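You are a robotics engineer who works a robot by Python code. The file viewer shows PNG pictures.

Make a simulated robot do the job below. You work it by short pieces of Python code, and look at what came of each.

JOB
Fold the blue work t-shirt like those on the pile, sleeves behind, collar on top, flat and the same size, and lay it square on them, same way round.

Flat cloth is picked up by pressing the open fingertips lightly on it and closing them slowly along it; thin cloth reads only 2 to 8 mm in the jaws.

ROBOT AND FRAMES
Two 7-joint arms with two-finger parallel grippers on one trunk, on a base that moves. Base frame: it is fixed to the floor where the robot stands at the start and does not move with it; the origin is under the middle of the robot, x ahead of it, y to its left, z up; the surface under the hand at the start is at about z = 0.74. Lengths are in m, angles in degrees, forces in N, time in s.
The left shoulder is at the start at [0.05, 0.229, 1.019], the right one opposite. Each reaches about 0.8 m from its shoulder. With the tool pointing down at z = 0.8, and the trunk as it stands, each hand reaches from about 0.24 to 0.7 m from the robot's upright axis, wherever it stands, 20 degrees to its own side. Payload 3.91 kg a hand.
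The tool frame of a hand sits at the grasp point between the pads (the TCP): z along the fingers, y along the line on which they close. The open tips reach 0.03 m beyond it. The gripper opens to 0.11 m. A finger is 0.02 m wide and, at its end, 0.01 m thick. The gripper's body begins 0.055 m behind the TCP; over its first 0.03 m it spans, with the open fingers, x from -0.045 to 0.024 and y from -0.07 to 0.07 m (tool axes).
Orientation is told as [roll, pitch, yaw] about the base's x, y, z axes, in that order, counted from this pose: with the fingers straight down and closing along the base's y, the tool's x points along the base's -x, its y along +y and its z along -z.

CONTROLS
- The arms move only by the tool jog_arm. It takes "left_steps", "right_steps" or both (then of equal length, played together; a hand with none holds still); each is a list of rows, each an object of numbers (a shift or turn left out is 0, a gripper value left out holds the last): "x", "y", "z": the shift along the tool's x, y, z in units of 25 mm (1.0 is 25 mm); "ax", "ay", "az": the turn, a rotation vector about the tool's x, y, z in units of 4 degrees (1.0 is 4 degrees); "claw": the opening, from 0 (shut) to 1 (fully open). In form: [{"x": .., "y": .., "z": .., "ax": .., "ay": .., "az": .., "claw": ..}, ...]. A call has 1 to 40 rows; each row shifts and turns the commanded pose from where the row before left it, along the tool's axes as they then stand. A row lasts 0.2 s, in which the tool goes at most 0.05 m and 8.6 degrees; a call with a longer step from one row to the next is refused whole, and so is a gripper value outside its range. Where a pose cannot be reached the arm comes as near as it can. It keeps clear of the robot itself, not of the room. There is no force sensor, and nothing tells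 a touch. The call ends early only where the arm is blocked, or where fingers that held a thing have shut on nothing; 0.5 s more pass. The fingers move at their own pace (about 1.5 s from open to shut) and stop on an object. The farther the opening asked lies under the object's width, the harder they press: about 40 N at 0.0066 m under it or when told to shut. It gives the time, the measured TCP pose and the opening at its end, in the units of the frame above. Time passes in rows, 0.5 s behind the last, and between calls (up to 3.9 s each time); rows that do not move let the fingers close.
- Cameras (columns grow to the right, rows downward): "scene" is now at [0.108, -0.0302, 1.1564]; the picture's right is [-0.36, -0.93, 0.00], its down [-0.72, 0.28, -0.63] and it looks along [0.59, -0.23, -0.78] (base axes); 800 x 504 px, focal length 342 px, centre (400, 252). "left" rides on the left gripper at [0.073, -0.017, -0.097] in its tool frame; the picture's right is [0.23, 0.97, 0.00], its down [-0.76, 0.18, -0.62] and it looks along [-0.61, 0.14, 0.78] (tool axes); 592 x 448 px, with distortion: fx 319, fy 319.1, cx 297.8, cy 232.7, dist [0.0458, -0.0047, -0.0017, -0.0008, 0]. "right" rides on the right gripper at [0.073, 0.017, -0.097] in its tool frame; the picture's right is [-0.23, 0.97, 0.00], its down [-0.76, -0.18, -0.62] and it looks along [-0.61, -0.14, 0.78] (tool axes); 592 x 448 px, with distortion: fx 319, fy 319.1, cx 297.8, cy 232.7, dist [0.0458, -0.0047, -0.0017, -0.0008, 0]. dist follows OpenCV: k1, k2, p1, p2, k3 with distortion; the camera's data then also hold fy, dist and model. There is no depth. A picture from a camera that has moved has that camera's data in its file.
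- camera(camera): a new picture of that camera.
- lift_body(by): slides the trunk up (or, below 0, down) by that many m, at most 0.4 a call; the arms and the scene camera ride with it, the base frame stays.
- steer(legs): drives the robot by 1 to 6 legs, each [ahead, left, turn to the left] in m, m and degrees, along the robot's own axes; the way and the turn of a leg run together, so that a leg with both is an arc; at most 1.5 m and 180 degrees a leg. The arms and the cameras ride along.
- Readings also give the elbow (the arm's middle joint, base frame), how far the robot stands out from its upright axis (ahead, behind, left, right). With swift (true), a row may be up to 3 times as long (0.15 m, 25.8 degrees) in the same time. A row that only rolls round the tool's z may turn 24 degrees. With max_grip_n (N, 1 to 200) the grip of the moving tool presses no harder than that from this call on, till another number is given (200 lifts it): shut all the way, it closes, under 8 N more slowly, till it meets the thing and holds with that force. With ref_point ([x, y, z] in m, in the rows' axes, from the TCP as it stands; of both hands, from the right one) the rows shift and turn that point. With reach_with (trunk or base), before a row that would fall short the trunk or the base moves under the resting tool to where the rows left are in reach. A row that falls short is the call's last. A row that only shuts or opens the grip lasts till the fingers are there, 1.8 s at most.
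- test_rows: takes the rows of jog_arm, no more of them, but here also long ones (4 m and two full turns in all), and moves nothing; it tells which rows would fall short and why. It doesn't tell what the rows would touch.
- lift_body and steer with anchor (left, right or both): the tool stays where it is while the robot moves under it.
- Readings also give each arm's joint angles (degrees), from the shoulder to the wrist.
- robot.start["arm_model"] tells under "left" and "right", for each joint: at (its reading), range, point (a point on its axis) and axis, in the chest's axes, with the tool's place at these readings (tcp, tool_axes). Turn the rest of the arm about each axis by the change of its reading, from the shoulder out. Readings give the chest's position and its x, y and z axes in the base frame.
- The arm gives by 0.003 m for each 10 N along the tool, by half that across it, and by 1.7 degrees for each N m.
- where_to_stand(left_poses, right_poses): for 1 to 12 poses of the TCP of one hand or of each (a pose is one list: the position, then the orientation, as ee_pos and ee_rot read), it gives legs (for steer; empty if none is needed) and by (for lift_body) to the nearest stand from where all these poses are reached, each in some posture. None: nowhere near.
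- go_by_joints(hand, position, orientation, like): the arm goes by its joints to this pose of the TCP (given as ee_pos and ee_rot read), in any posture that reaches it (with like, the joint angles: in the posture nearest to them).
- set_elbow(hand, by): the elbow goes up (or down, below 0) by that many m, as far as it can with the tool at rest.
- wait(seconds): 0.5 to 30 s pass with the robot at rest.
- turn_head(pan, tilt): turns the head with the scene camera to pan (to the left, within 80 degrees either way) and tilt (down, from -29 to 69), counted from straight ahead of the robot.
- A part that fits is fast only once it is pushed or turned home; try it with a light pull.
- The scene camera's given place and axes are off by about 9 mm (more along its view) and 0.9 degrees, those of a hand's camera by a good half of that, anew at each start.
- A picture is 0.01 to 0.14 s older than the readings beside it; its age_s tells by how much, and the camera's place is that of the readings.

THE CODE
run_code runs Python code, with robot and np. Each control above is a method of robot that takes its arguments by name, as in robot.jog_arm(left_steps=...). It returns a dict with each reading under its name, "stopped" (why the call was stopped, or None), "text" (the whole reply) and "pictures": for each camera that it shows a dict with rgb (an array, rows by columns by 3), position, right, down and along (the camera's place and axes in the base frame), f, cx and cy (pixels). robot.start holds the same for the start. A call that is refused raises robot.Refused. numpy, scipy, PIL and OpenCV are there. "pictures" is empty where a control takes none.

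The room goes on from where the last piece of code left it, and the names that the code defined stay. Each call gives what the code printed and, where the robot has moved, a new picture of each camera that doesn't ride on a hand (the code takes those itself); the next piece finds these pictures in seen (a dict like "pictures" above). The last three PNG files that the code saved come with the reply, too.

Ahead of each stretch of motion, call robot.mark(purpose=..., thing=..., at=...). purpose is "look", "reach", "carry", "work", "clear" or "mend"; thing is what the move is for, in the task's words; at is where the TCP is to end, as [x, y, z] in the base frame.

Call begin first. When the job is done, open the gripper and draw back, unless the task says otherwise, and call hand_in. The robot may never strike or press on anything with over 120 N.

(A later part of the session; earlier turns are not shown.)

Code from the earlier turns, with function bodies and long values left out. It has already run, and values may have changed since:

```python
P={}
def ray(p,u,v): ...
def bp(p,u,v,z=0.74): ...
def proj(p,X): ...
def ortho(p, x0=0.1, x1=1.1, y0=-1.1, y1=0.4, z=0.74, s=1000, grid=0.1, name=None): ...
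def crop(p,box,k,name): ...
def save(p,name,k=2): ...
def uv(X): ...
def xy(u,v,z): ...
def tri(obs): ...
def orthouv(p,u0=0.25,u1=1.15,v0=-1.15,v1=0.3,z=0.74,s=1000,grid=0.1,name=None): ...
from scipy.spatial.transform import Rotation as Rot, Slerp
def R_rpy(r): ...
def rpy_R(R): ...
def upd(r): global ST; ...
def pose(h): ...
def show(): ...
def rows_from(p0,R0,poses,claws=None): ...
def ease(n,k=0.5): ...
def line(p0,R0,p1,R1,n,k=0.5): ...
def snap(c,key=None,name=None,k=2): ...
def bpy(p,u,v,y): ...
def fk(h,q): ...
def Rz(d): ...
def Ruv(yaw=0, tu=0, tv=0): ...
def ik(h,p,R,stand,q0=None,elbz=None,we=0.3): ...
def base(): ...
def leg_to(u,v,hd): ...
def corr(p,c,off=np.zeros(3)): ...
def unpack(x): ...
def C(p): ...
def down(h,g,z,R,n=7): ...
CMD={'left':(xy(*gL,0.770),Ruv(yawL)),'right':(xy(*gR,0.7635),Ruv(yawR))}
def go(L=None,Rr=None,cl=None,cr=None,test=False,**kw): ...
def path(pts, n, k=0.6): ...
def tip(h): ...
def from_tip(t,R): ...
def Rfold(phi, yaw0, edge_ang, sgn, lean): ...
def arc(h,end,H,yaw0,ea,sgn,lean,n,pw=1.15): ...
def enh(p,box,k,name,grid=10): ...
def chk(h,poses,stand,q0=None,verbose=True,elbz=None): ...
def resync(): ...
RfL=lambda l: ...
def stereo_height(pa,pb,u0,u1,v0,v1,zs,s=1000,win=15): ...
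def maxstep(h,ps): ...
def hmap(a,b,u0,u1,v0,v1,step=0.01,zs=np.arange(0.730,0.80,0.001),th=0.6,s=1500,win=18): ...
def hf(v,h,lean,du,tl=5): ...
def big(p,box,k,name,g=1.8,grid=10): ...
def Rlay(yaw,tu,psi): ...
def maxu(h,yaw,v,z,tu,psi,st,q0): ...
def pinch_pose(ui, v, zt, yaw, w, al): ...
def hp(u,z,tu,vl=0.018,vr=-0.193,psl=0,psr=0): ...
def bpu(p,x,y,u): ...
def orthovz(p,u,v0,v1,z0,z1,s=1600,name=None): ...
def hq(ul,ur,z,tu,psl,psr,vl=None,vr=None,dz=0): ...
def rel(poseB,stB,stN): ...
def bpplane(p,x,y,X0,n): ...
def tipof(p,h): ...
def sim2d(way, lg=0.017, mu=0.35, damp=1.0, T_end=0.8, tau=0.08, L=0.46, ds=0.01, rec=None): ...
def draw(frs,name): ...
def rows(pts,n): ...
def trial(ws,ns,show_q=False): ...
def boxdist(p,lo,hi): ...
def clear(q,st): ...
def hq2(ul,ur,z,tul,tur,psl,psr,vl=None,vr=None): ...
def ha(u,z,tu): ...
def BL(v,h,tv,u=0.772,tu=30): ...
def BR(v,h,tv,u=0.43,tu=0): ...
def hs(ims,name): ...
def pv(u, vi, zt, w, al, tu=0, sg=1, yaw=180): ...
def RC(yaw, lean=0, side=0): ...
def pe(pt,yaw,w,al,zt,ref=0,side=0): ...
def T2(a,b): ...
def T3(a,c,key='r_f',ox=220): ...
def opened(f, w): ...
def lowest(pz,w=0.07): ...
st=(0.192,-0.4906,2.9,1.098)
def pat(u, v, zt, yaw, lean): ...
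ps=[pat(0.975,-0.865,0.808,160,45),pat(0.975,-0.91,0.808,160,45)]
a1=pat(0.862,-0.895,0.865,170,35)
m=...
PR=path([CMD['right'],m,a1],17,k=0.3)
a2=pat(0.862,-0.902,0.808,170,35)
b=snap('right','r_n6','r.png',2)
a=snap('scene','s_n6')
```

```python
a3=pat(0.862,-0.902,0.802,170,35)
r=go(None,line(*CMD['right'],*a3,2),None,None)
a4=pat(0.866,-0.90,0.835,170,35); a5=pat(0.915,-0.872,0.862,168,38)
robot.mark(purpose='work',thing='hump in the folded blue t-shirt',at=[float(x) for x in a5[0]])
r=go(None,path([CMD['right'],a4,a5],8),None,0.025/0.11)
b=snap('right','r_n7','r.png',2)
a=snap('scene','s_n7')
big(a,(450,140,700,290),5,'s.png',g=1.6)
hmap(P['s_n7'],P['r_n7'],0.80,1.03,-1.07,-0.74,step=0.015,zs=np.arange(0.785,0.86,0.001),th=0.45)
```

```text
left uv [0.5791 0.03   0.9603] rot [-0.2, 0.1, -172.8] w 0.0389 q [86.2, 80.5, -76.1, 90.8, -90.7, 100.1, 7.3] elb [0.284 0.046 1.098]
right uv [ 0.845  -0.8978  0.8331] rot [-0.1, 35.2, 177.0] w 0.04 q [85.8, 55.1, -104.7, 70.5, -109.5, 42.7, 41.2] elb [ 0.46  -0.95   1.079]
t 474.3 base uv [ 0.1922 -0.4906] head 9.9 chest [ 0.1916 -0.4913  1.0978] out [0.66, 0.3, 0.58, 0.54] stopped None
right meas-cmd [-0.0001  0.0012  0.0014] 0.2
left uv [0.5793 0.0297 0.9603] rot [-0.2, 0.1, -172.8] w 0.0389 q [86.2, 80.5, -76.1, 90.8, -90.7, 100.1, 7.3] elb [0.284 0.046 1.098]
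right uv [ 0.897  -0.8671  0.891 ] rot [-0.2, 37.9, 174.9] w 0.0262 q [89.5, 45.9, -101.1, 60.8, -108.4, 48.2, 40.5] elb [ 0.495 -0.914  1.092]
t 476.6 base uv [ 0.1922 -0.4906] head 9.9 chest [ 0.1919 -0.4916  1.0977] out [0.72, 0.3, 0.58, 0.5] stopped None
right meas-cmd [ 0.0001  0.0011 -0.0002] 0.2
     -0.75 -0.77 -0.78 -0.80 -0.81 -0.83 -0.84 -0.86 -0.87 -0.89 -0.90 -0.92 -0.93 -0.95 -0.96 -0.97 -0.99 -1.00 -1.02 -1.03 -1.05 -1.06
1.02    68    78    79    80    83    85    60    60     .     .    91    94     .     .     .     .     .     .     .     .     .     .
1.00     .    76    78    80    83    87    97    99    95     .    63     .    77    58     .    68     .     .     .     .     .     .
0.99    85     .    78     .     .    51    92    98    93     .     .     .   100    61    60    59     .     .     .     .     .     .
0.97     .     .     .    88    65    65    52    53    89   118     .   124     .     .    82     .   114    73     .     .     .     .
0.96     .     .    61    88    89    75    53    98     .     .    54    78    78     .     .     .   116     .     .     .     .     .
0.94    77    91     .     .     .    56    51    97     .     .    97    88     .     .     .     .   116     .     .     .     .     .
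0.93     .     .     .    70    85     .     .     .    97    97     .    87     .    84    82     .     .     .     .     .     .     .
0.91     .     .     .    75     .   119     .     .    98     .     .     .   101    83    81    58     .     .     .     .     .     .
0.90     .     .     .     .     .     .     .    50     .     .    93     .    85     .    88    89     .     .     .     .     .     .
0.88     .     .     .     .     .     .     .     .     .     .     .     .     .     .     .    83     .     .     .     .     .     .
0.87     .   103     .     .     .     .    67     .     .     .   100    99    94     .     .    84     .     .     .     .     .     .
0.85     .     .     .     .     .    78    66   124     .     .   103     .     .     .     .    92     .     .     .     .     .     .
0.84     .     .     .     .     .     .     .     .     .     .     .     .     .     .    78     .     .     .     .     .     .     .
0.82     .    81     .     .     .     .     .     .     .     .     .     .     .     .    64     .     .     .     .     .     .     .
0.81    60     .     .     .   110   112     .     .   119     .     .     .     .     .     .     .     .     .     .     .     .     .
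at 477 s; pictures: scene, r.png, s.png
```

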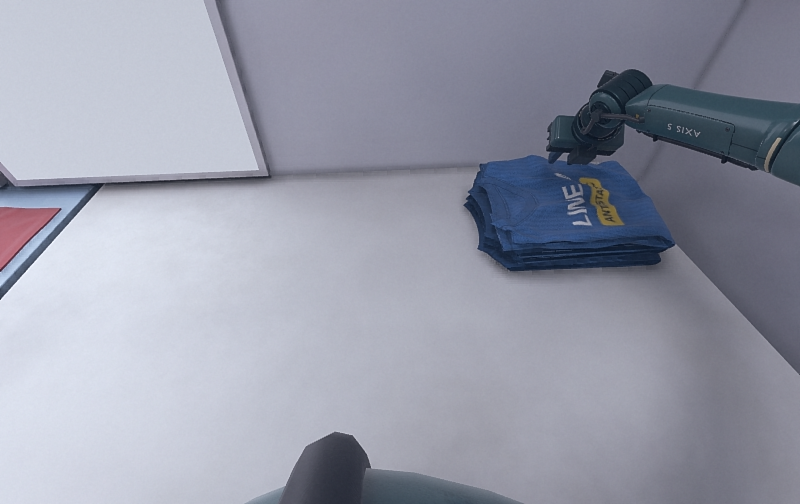

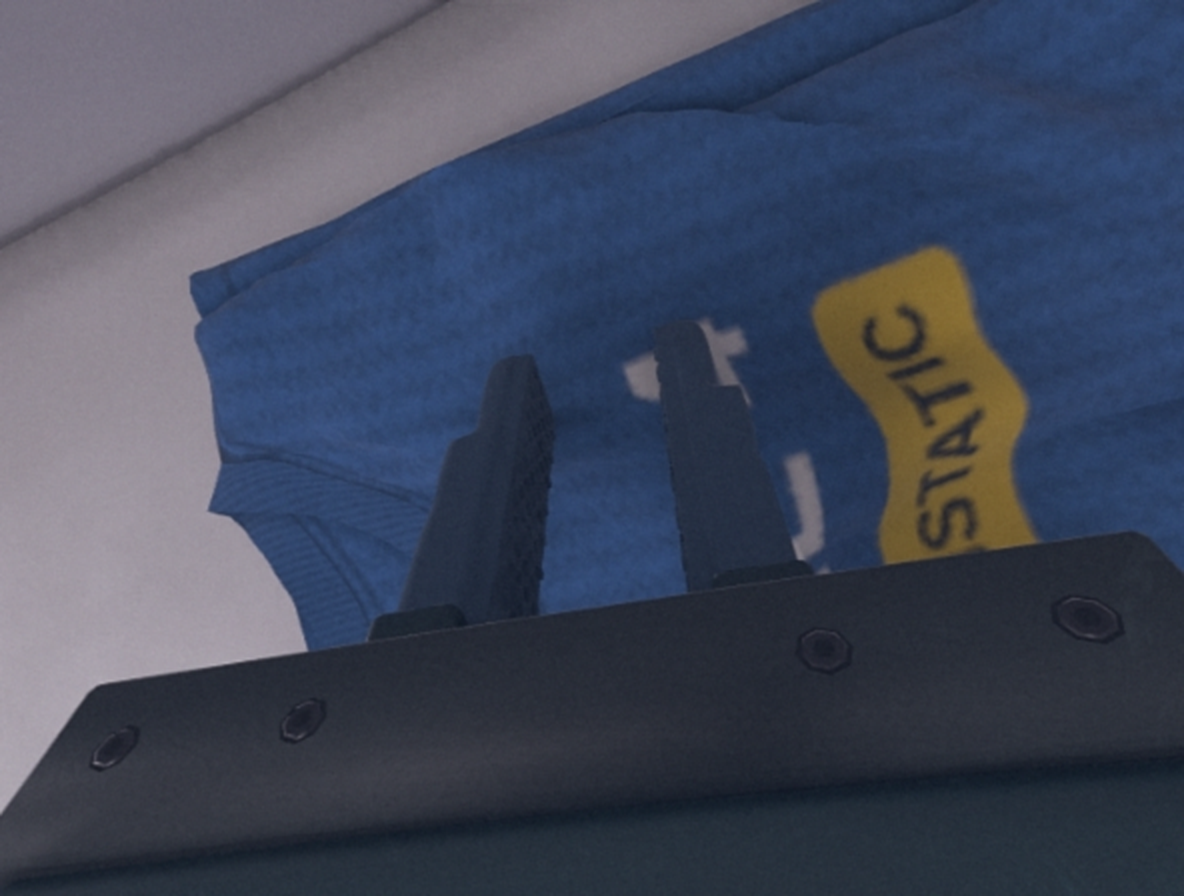

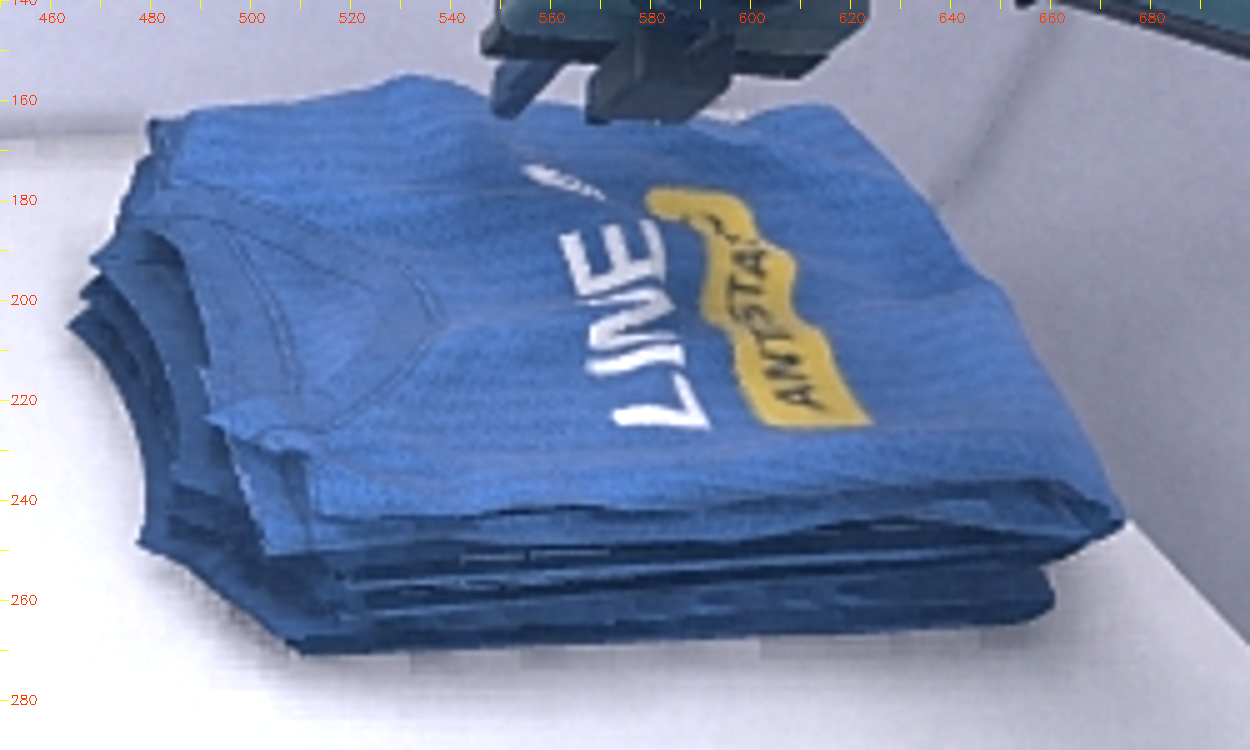

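```python
b1=pat(0.918,-0.870,0.803,168,38)
robot.mark(purpose='work',thing='hump in the folded blue t-shirt',at=[float(x) for x in b1[0]])
r=go(None,line(*CMD['right'],*b1,7),None,None)
b=snap('right','r_n8','r.png',2)
a=snap('scene','s_n8')
big(a,(450,140,700,290),5,'s.png',g=1.6)
```

```text
left uv [0.579  0.0301 0.9603] rot [-0.2, 0.1, -172.8] w 0.0389 q [86.2, 80.5, -76.2, 90.8, -90.7, 100.0, 7.3] elb [0.284 0.046 1.098]
right uv [ 0.9003 -0.866   0.8353] rot [-0.2, 38.2, 174.9] w 0.024 q [83.2, 43.0, -101.4, 56.0, -110.5, 42.0, 42.1] elb [ 0.503 -0.901  1.066]
t 478.5 base uv [ 0.1922 -0.4906] head 9.9 chest [ 0.1914 -0.4912  1.098 ] out [0.72, 0.3, 0.58, 0.49] stopped None
right meas-cmd [0.0003 0.0002 0.0031] 0.3
at 480 s; pictures: scene, r.png, s.png
```

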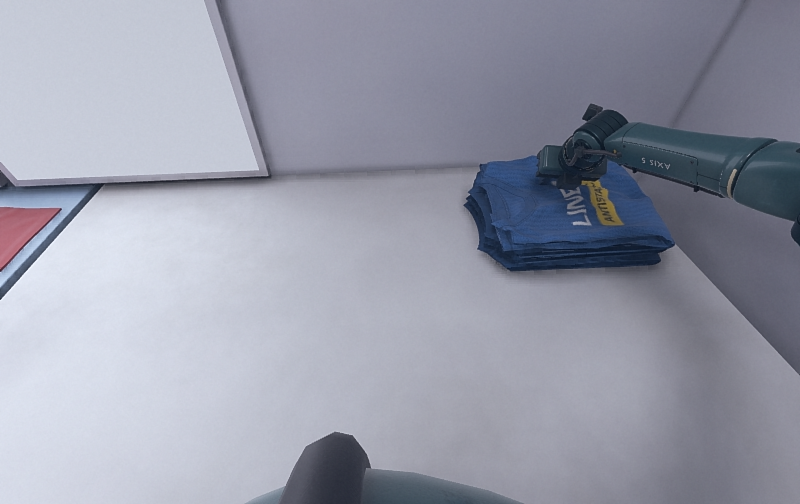

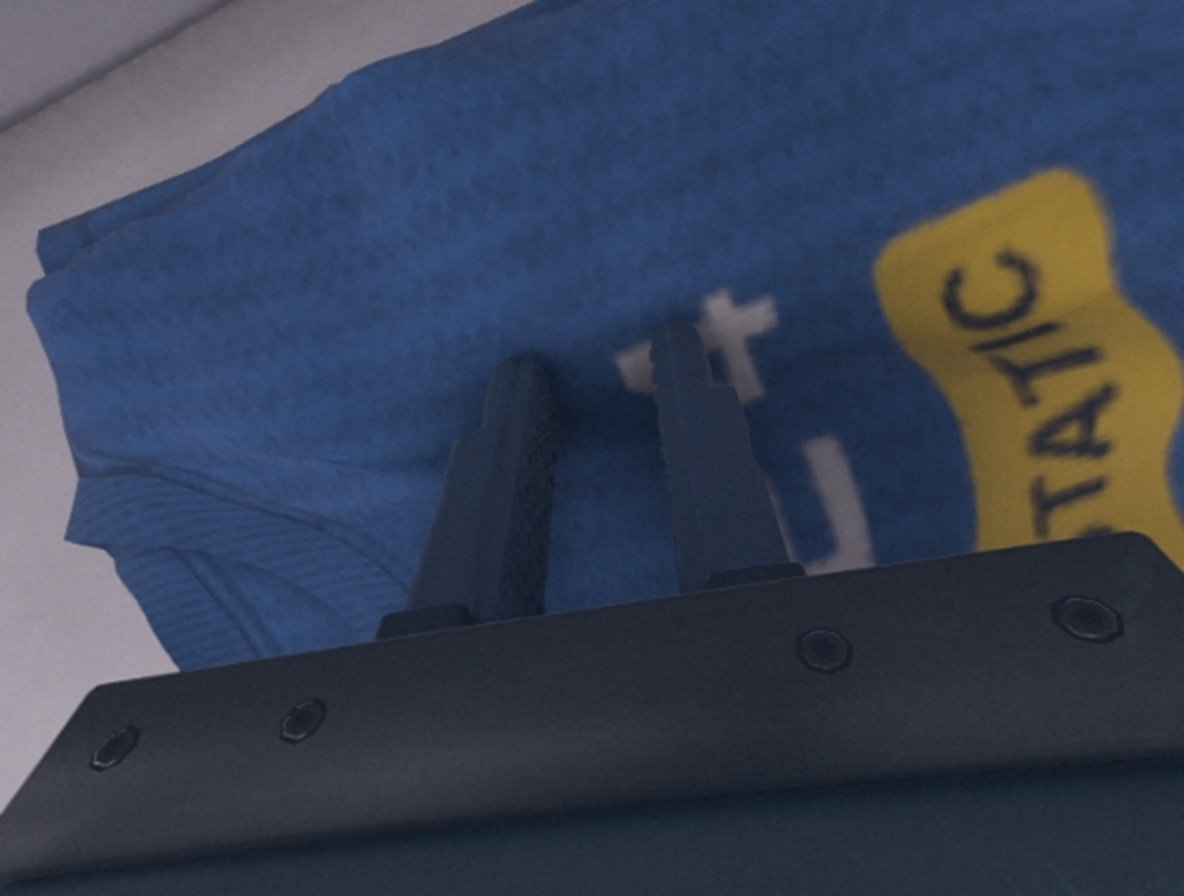

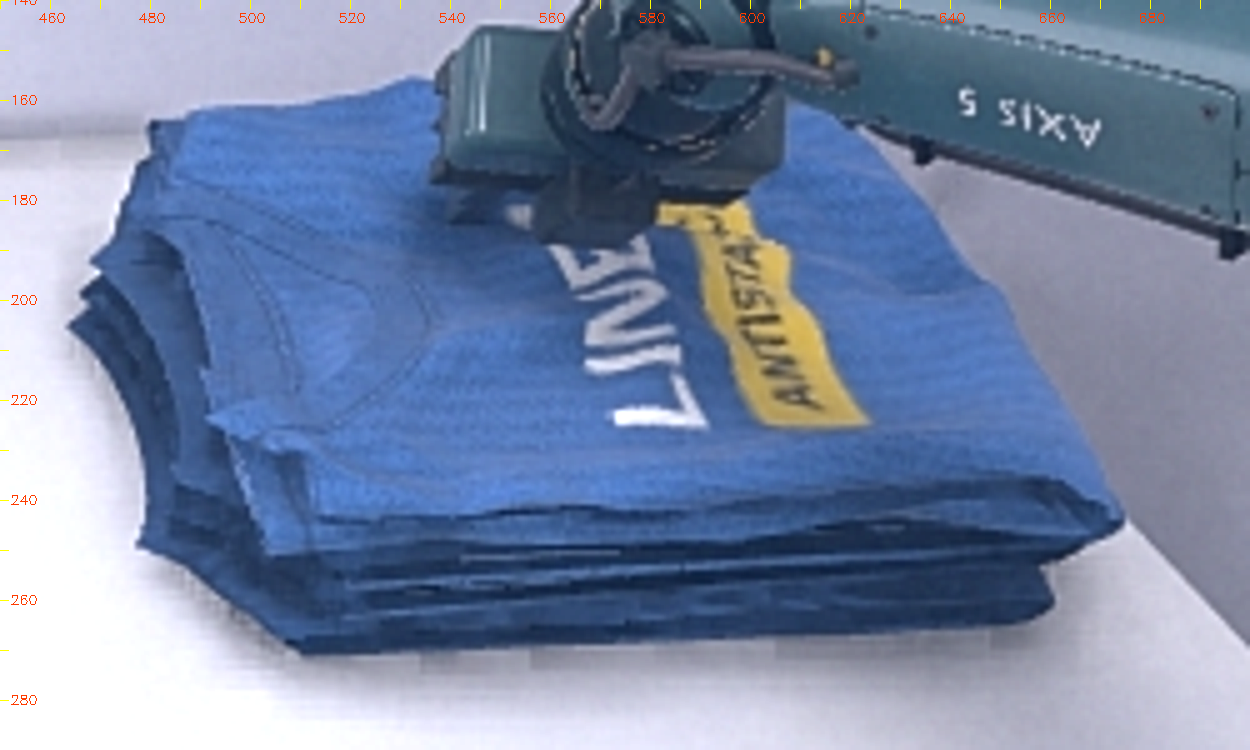

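```python
b2=pat(0.921,-0.869,0.838,167,39); b3=pat(0.972,-0.858,0.858,160,45)
robot.mark(purpose='work',thing='hump in the folded blue t-shirt',at=[float(x) for x in b3[0]])
PR=path([CMD['right'],b2,b3],9)
print(robot.test_rows(right_steps=rows_from(*CMD['right'],PR+line(*b3,*pat(0.978,-0.858,0.803,160,45),5)))['text'][:300])
r=go(None,PR,None,0.02/0.11)
b=snap('right','r_n9','r.png',2)
a=snap('scene','s_n9')
big(a,(450,140,700,290),5,'s.png',g=1.6)
orthouv(C(b),0.80,1.10,-1.12,-0.68,z=0.82,s=2400,grid=0.05,name='o.png')
```

```text
every row is in reach
left uv [0.5795 0.0299 0.9604] rot [-0.2, 0.1, -172.8] w 0.0389 q [86.2, 80.5, -76.2, 90.8, -90.7, 100.0, 7.3] elb [0.284 0.046 1.098]
right uv [ 0.9515 -0.8494  0.8853] rot [0.3, 44.9, 167.3] w 0.0211 q [86.6, 32.0, -102.6, 42.5, -115.3, 43.7, 50.5] elb [ 0.534 -0.85   1.078]
t 482.1 base uv [ 0.1922 -0.4906] head 9.9 chest [ 0.1918 -0.4914  1.0982] out [0.77, 0.3, 0.58, 0.45] stopped None
right meas-cmd [-0.0006  0.0014 -0.0003] 0.3
at 482 s; pictures: scene, r.png, s.png, o.png
```

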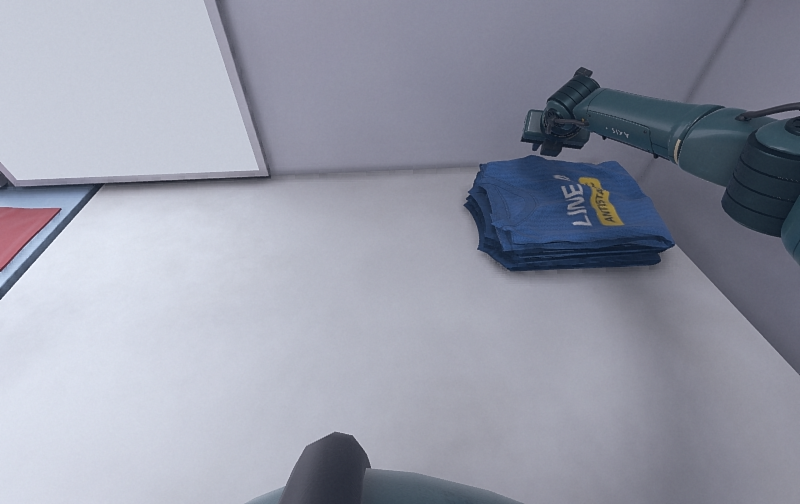

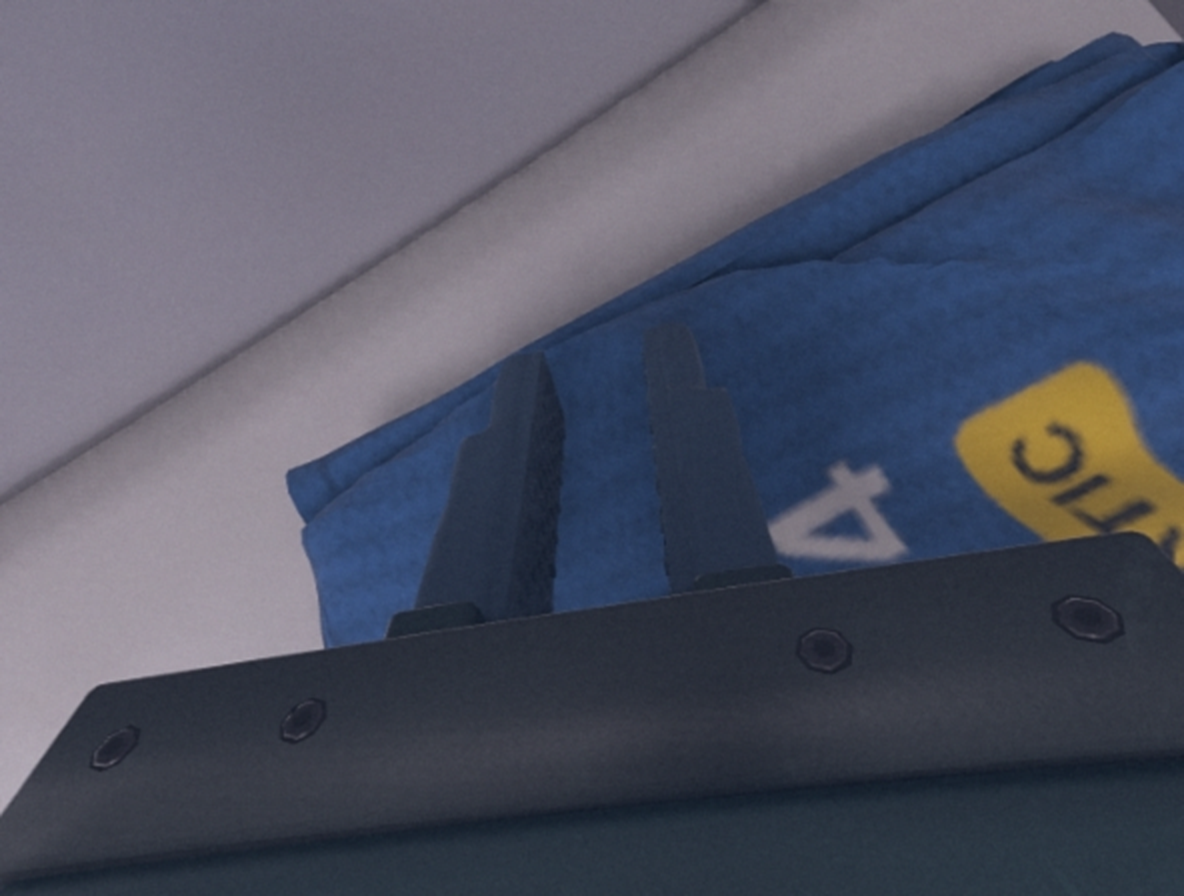

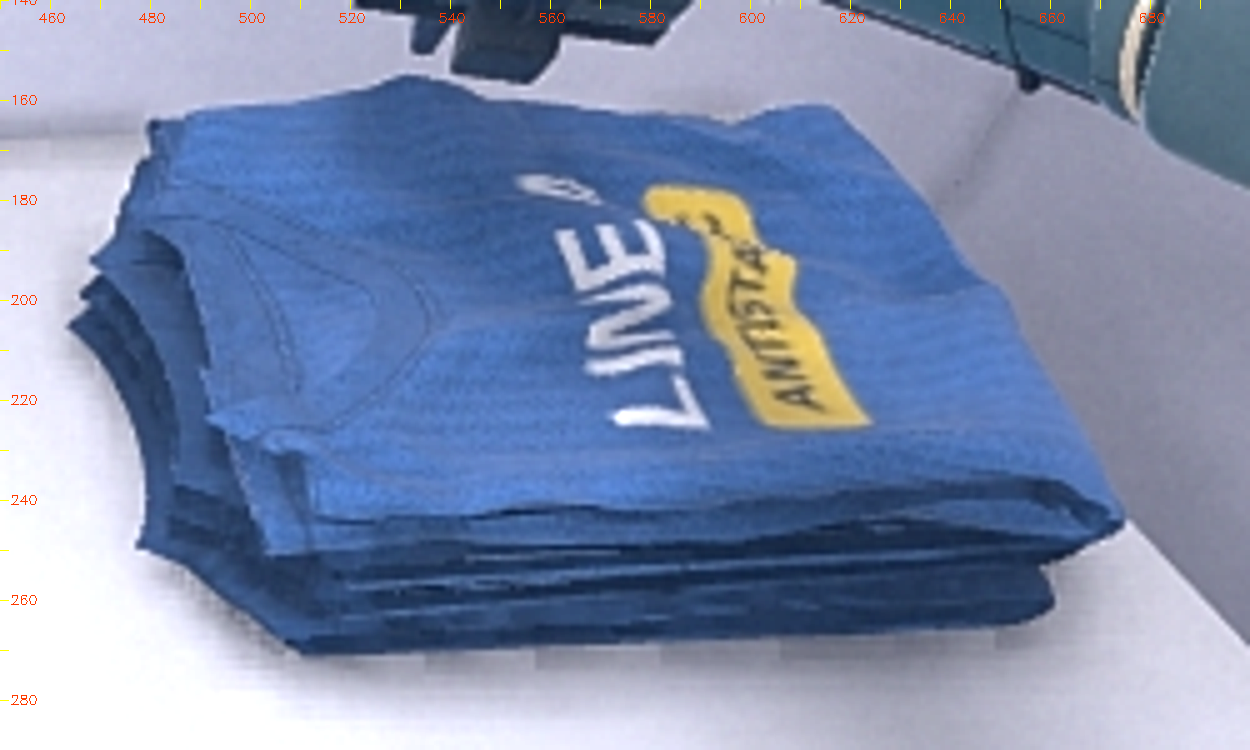

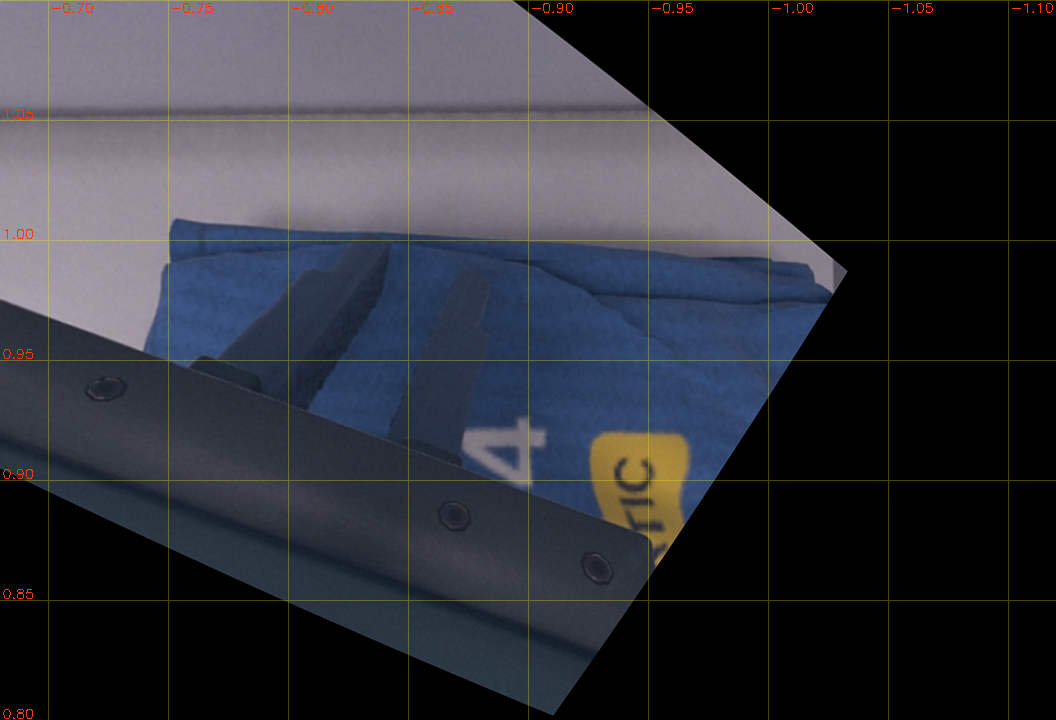

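```python
b4=pat(0.980,-0.858,0.801,160,45)
robot.mark(purpose='work',thing='hump in the folded blue t-shirt',at=[float(x) for x in b4[0]])
r=go(None,line(*CMD['right'],*b4,7),None,None)
b=snap('right','r_n10','r.png',2)
a=snap('scene','s_n10')
big(a,(450,140,700,290),5,'s.png',g=1.6)
```

```text
left uv [0.5792 0.03   0.9604] rot [-0.2, 0.1, -172.8] w 0.0389 q [86.1, 80.5, -76.2, 90.8, -90.7, 100.0, 7.3] elb [0.284 0.046 1.098]
right uv [ 0.9606 -0.8493  0.8302] rot [0.0, 45.2, 167.1] w 0.0192 q [79.4, 24.9, -100.8, 28.2, -112.5, 36.5, 45.2] elb [ 0.544 -0.814  1.042]
t 484.0 base uv [ 0.1922 -0.4906] head 9.9 chest [ 0.1915 -0.4913  1.0983] out [0.78, 0.3, 0.58, 0.45] stopped None
right meas-cmd [0.0005 0.0015 0.0016] 0.2
at 484 s; pictures: scene, r.png, s.png
```

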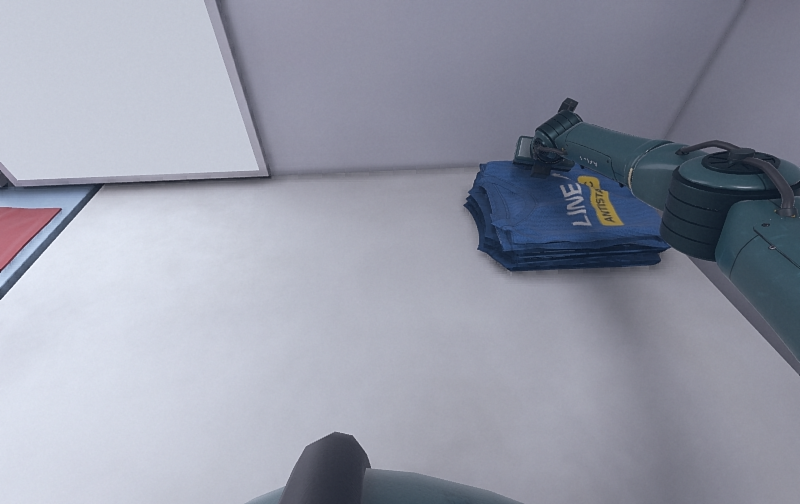

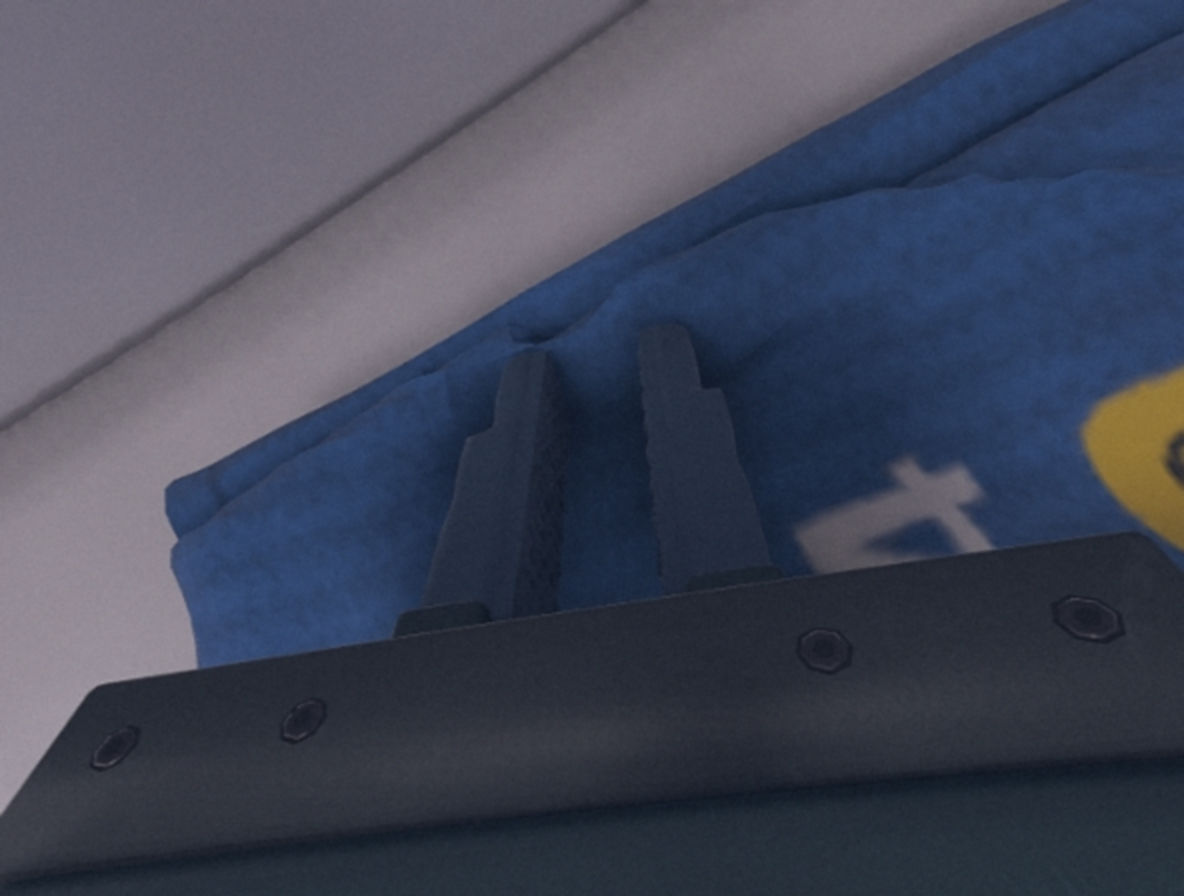

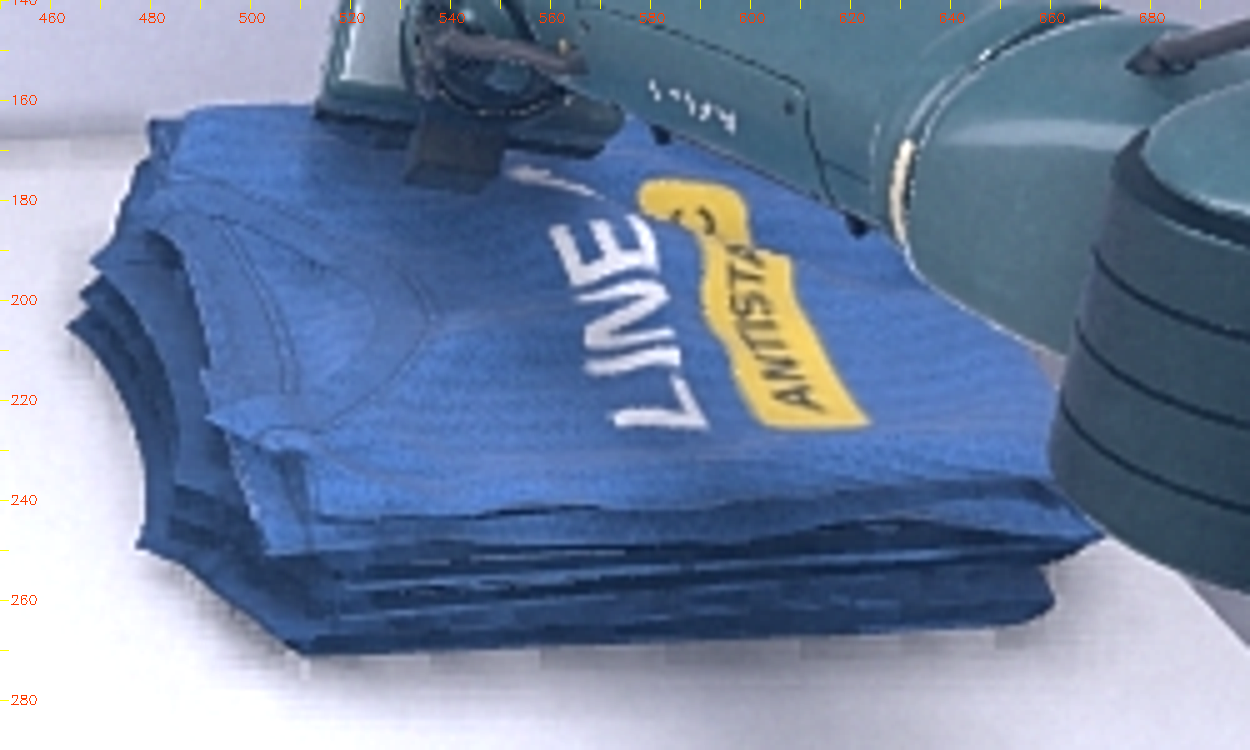

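```python
c1=pat(0.975,-0.858,0.835,160,45); c2=pat(0.89,-0.87,0.915,172,38)
robot.mark(purpose='clear',thing='blue t-shirt',at=[float(x) for x in c2[0]])
PR=path([CMD['right'],c1,c2],10)
r=go(None,PR,None,0.075/0.11)
b=snap('right','r_n11','r.png',2)
a=snap('scene','s_n11')
big(a,(450,140,700,290),5,'s.png',g=1.6)
orthouv(C(b),0.70,1.10,-1.12,-0.66,z=0.815,s=2400,grid=0.05,name='o.png')
hmap(P['s_n11'],P['r_n11'],0.80,1.03,-1.07,-0.71,step=0.015,zs=np.arange(0.785,0.86,0.001),th=0.45)
```

```text
left uv [0.5795 0.03   0.9603] rot [-0.2, 0.1, -172.7] w 0.0389 q [86.2, 80.5, -76.1, 90.8, -90.7, 100.1, 7.3] elb [0.284 0.046 1.098]
right uv [ 0.8717 -0.8659  0.9437] rot [-0.1, 38.0, 178.9] w 0.0753 q [96.1, 52.6, -101.0, 71.4, -106.6, 53.2, 37.6] elb [ 0.47  -0.94   1.116]
t 486.6 base uv [ 0.1922 -0.4906] head 9.9 chest [ 0.1919 -0.4914  1.0978] out [0.69, 0.3, 0.58, 0.53] stopped None
right meas-cmd [-0.      0.0015 -0.0005] 0.1
     -0.72 -0.74 -0.75 -0.77 -0.78 -0.80 -0.81 -0.83 -0.84 -0.86 -0.87 -0.89 -0.90 -0.92 -0.93 -0.94 -0.96 -0.97 -0.99 -1.00 -1.02 -1.03 -1.05 -1.06
1.02     .    69    67    78    81    82    84    87    87     .     .    80    78    76     .    57     .     .     .     .     .     .     .     .
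1.00    68    68     .    78    80    82    84    88    89    90     .    80    80    77    76    73    72    71    72     .     .     .     .     .
0.99    58    59     .     .    62     .     .    89    89    89     .    82    82     .     .    55     .    60     .     .    61     .     .     .
0.97    53    55     .    71   102    88     .     .    59     .     .    77    76     .    85     .     .    81     .    51     .     .     .     .
0.96    53     .     .     .     .     .    89     .    60    74   104    57   103     .     .     .    97     .     .    79    61    97     .     .
0.94     .     .    77   101     .    55    86    52   101   119    92    93    94   107   107   106     .     .     .   109    87    96    95     .
0.93     .     .     .     .     .     .   103    83    84   102    94    94     .    87     .    87    86     .     .     .    98    96    95     .
0.91     .     .     .     .     .   124     .    93    96     .    95     .   108     .   103    87    85    56     .     .     .    95    93     .
0.90     .     .     .     .     .     .     .     .    65     .    96    95    95     .     .     .    90    90     .     .     .    94    92     .
0.88     .     .     .     .     .     .     .     .   104     .    93    96    97     .     .     .    84    80     .     .     .    93   102     .
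0.87     .     .     .     .     .     .    78     .    65    92    91    97    99    98     .     .    84     .     .     .   124    92     .     .
0.85     .     .     .     .     .     .    79     .     .     .     .    74    62    99     .     .     .   104     .     .     .    91     .     .
0.84     .     .     .     .     .     .     .     .     .     .    82    85    53     .     .     .     .     .     .     .     .     .     .     .
0.82     .     .     .     .     .     .   103     .    91     .    96    78    57     .     .     .     .     .     .     .     .     .     .     .
0.81     .     .     .     .     .     .     .    59    60    83    74    53    88   115     .     .   103     .     .     .     .     .     .     .
at 487 s; pictures: scene, r.png, s.png, o.png
```

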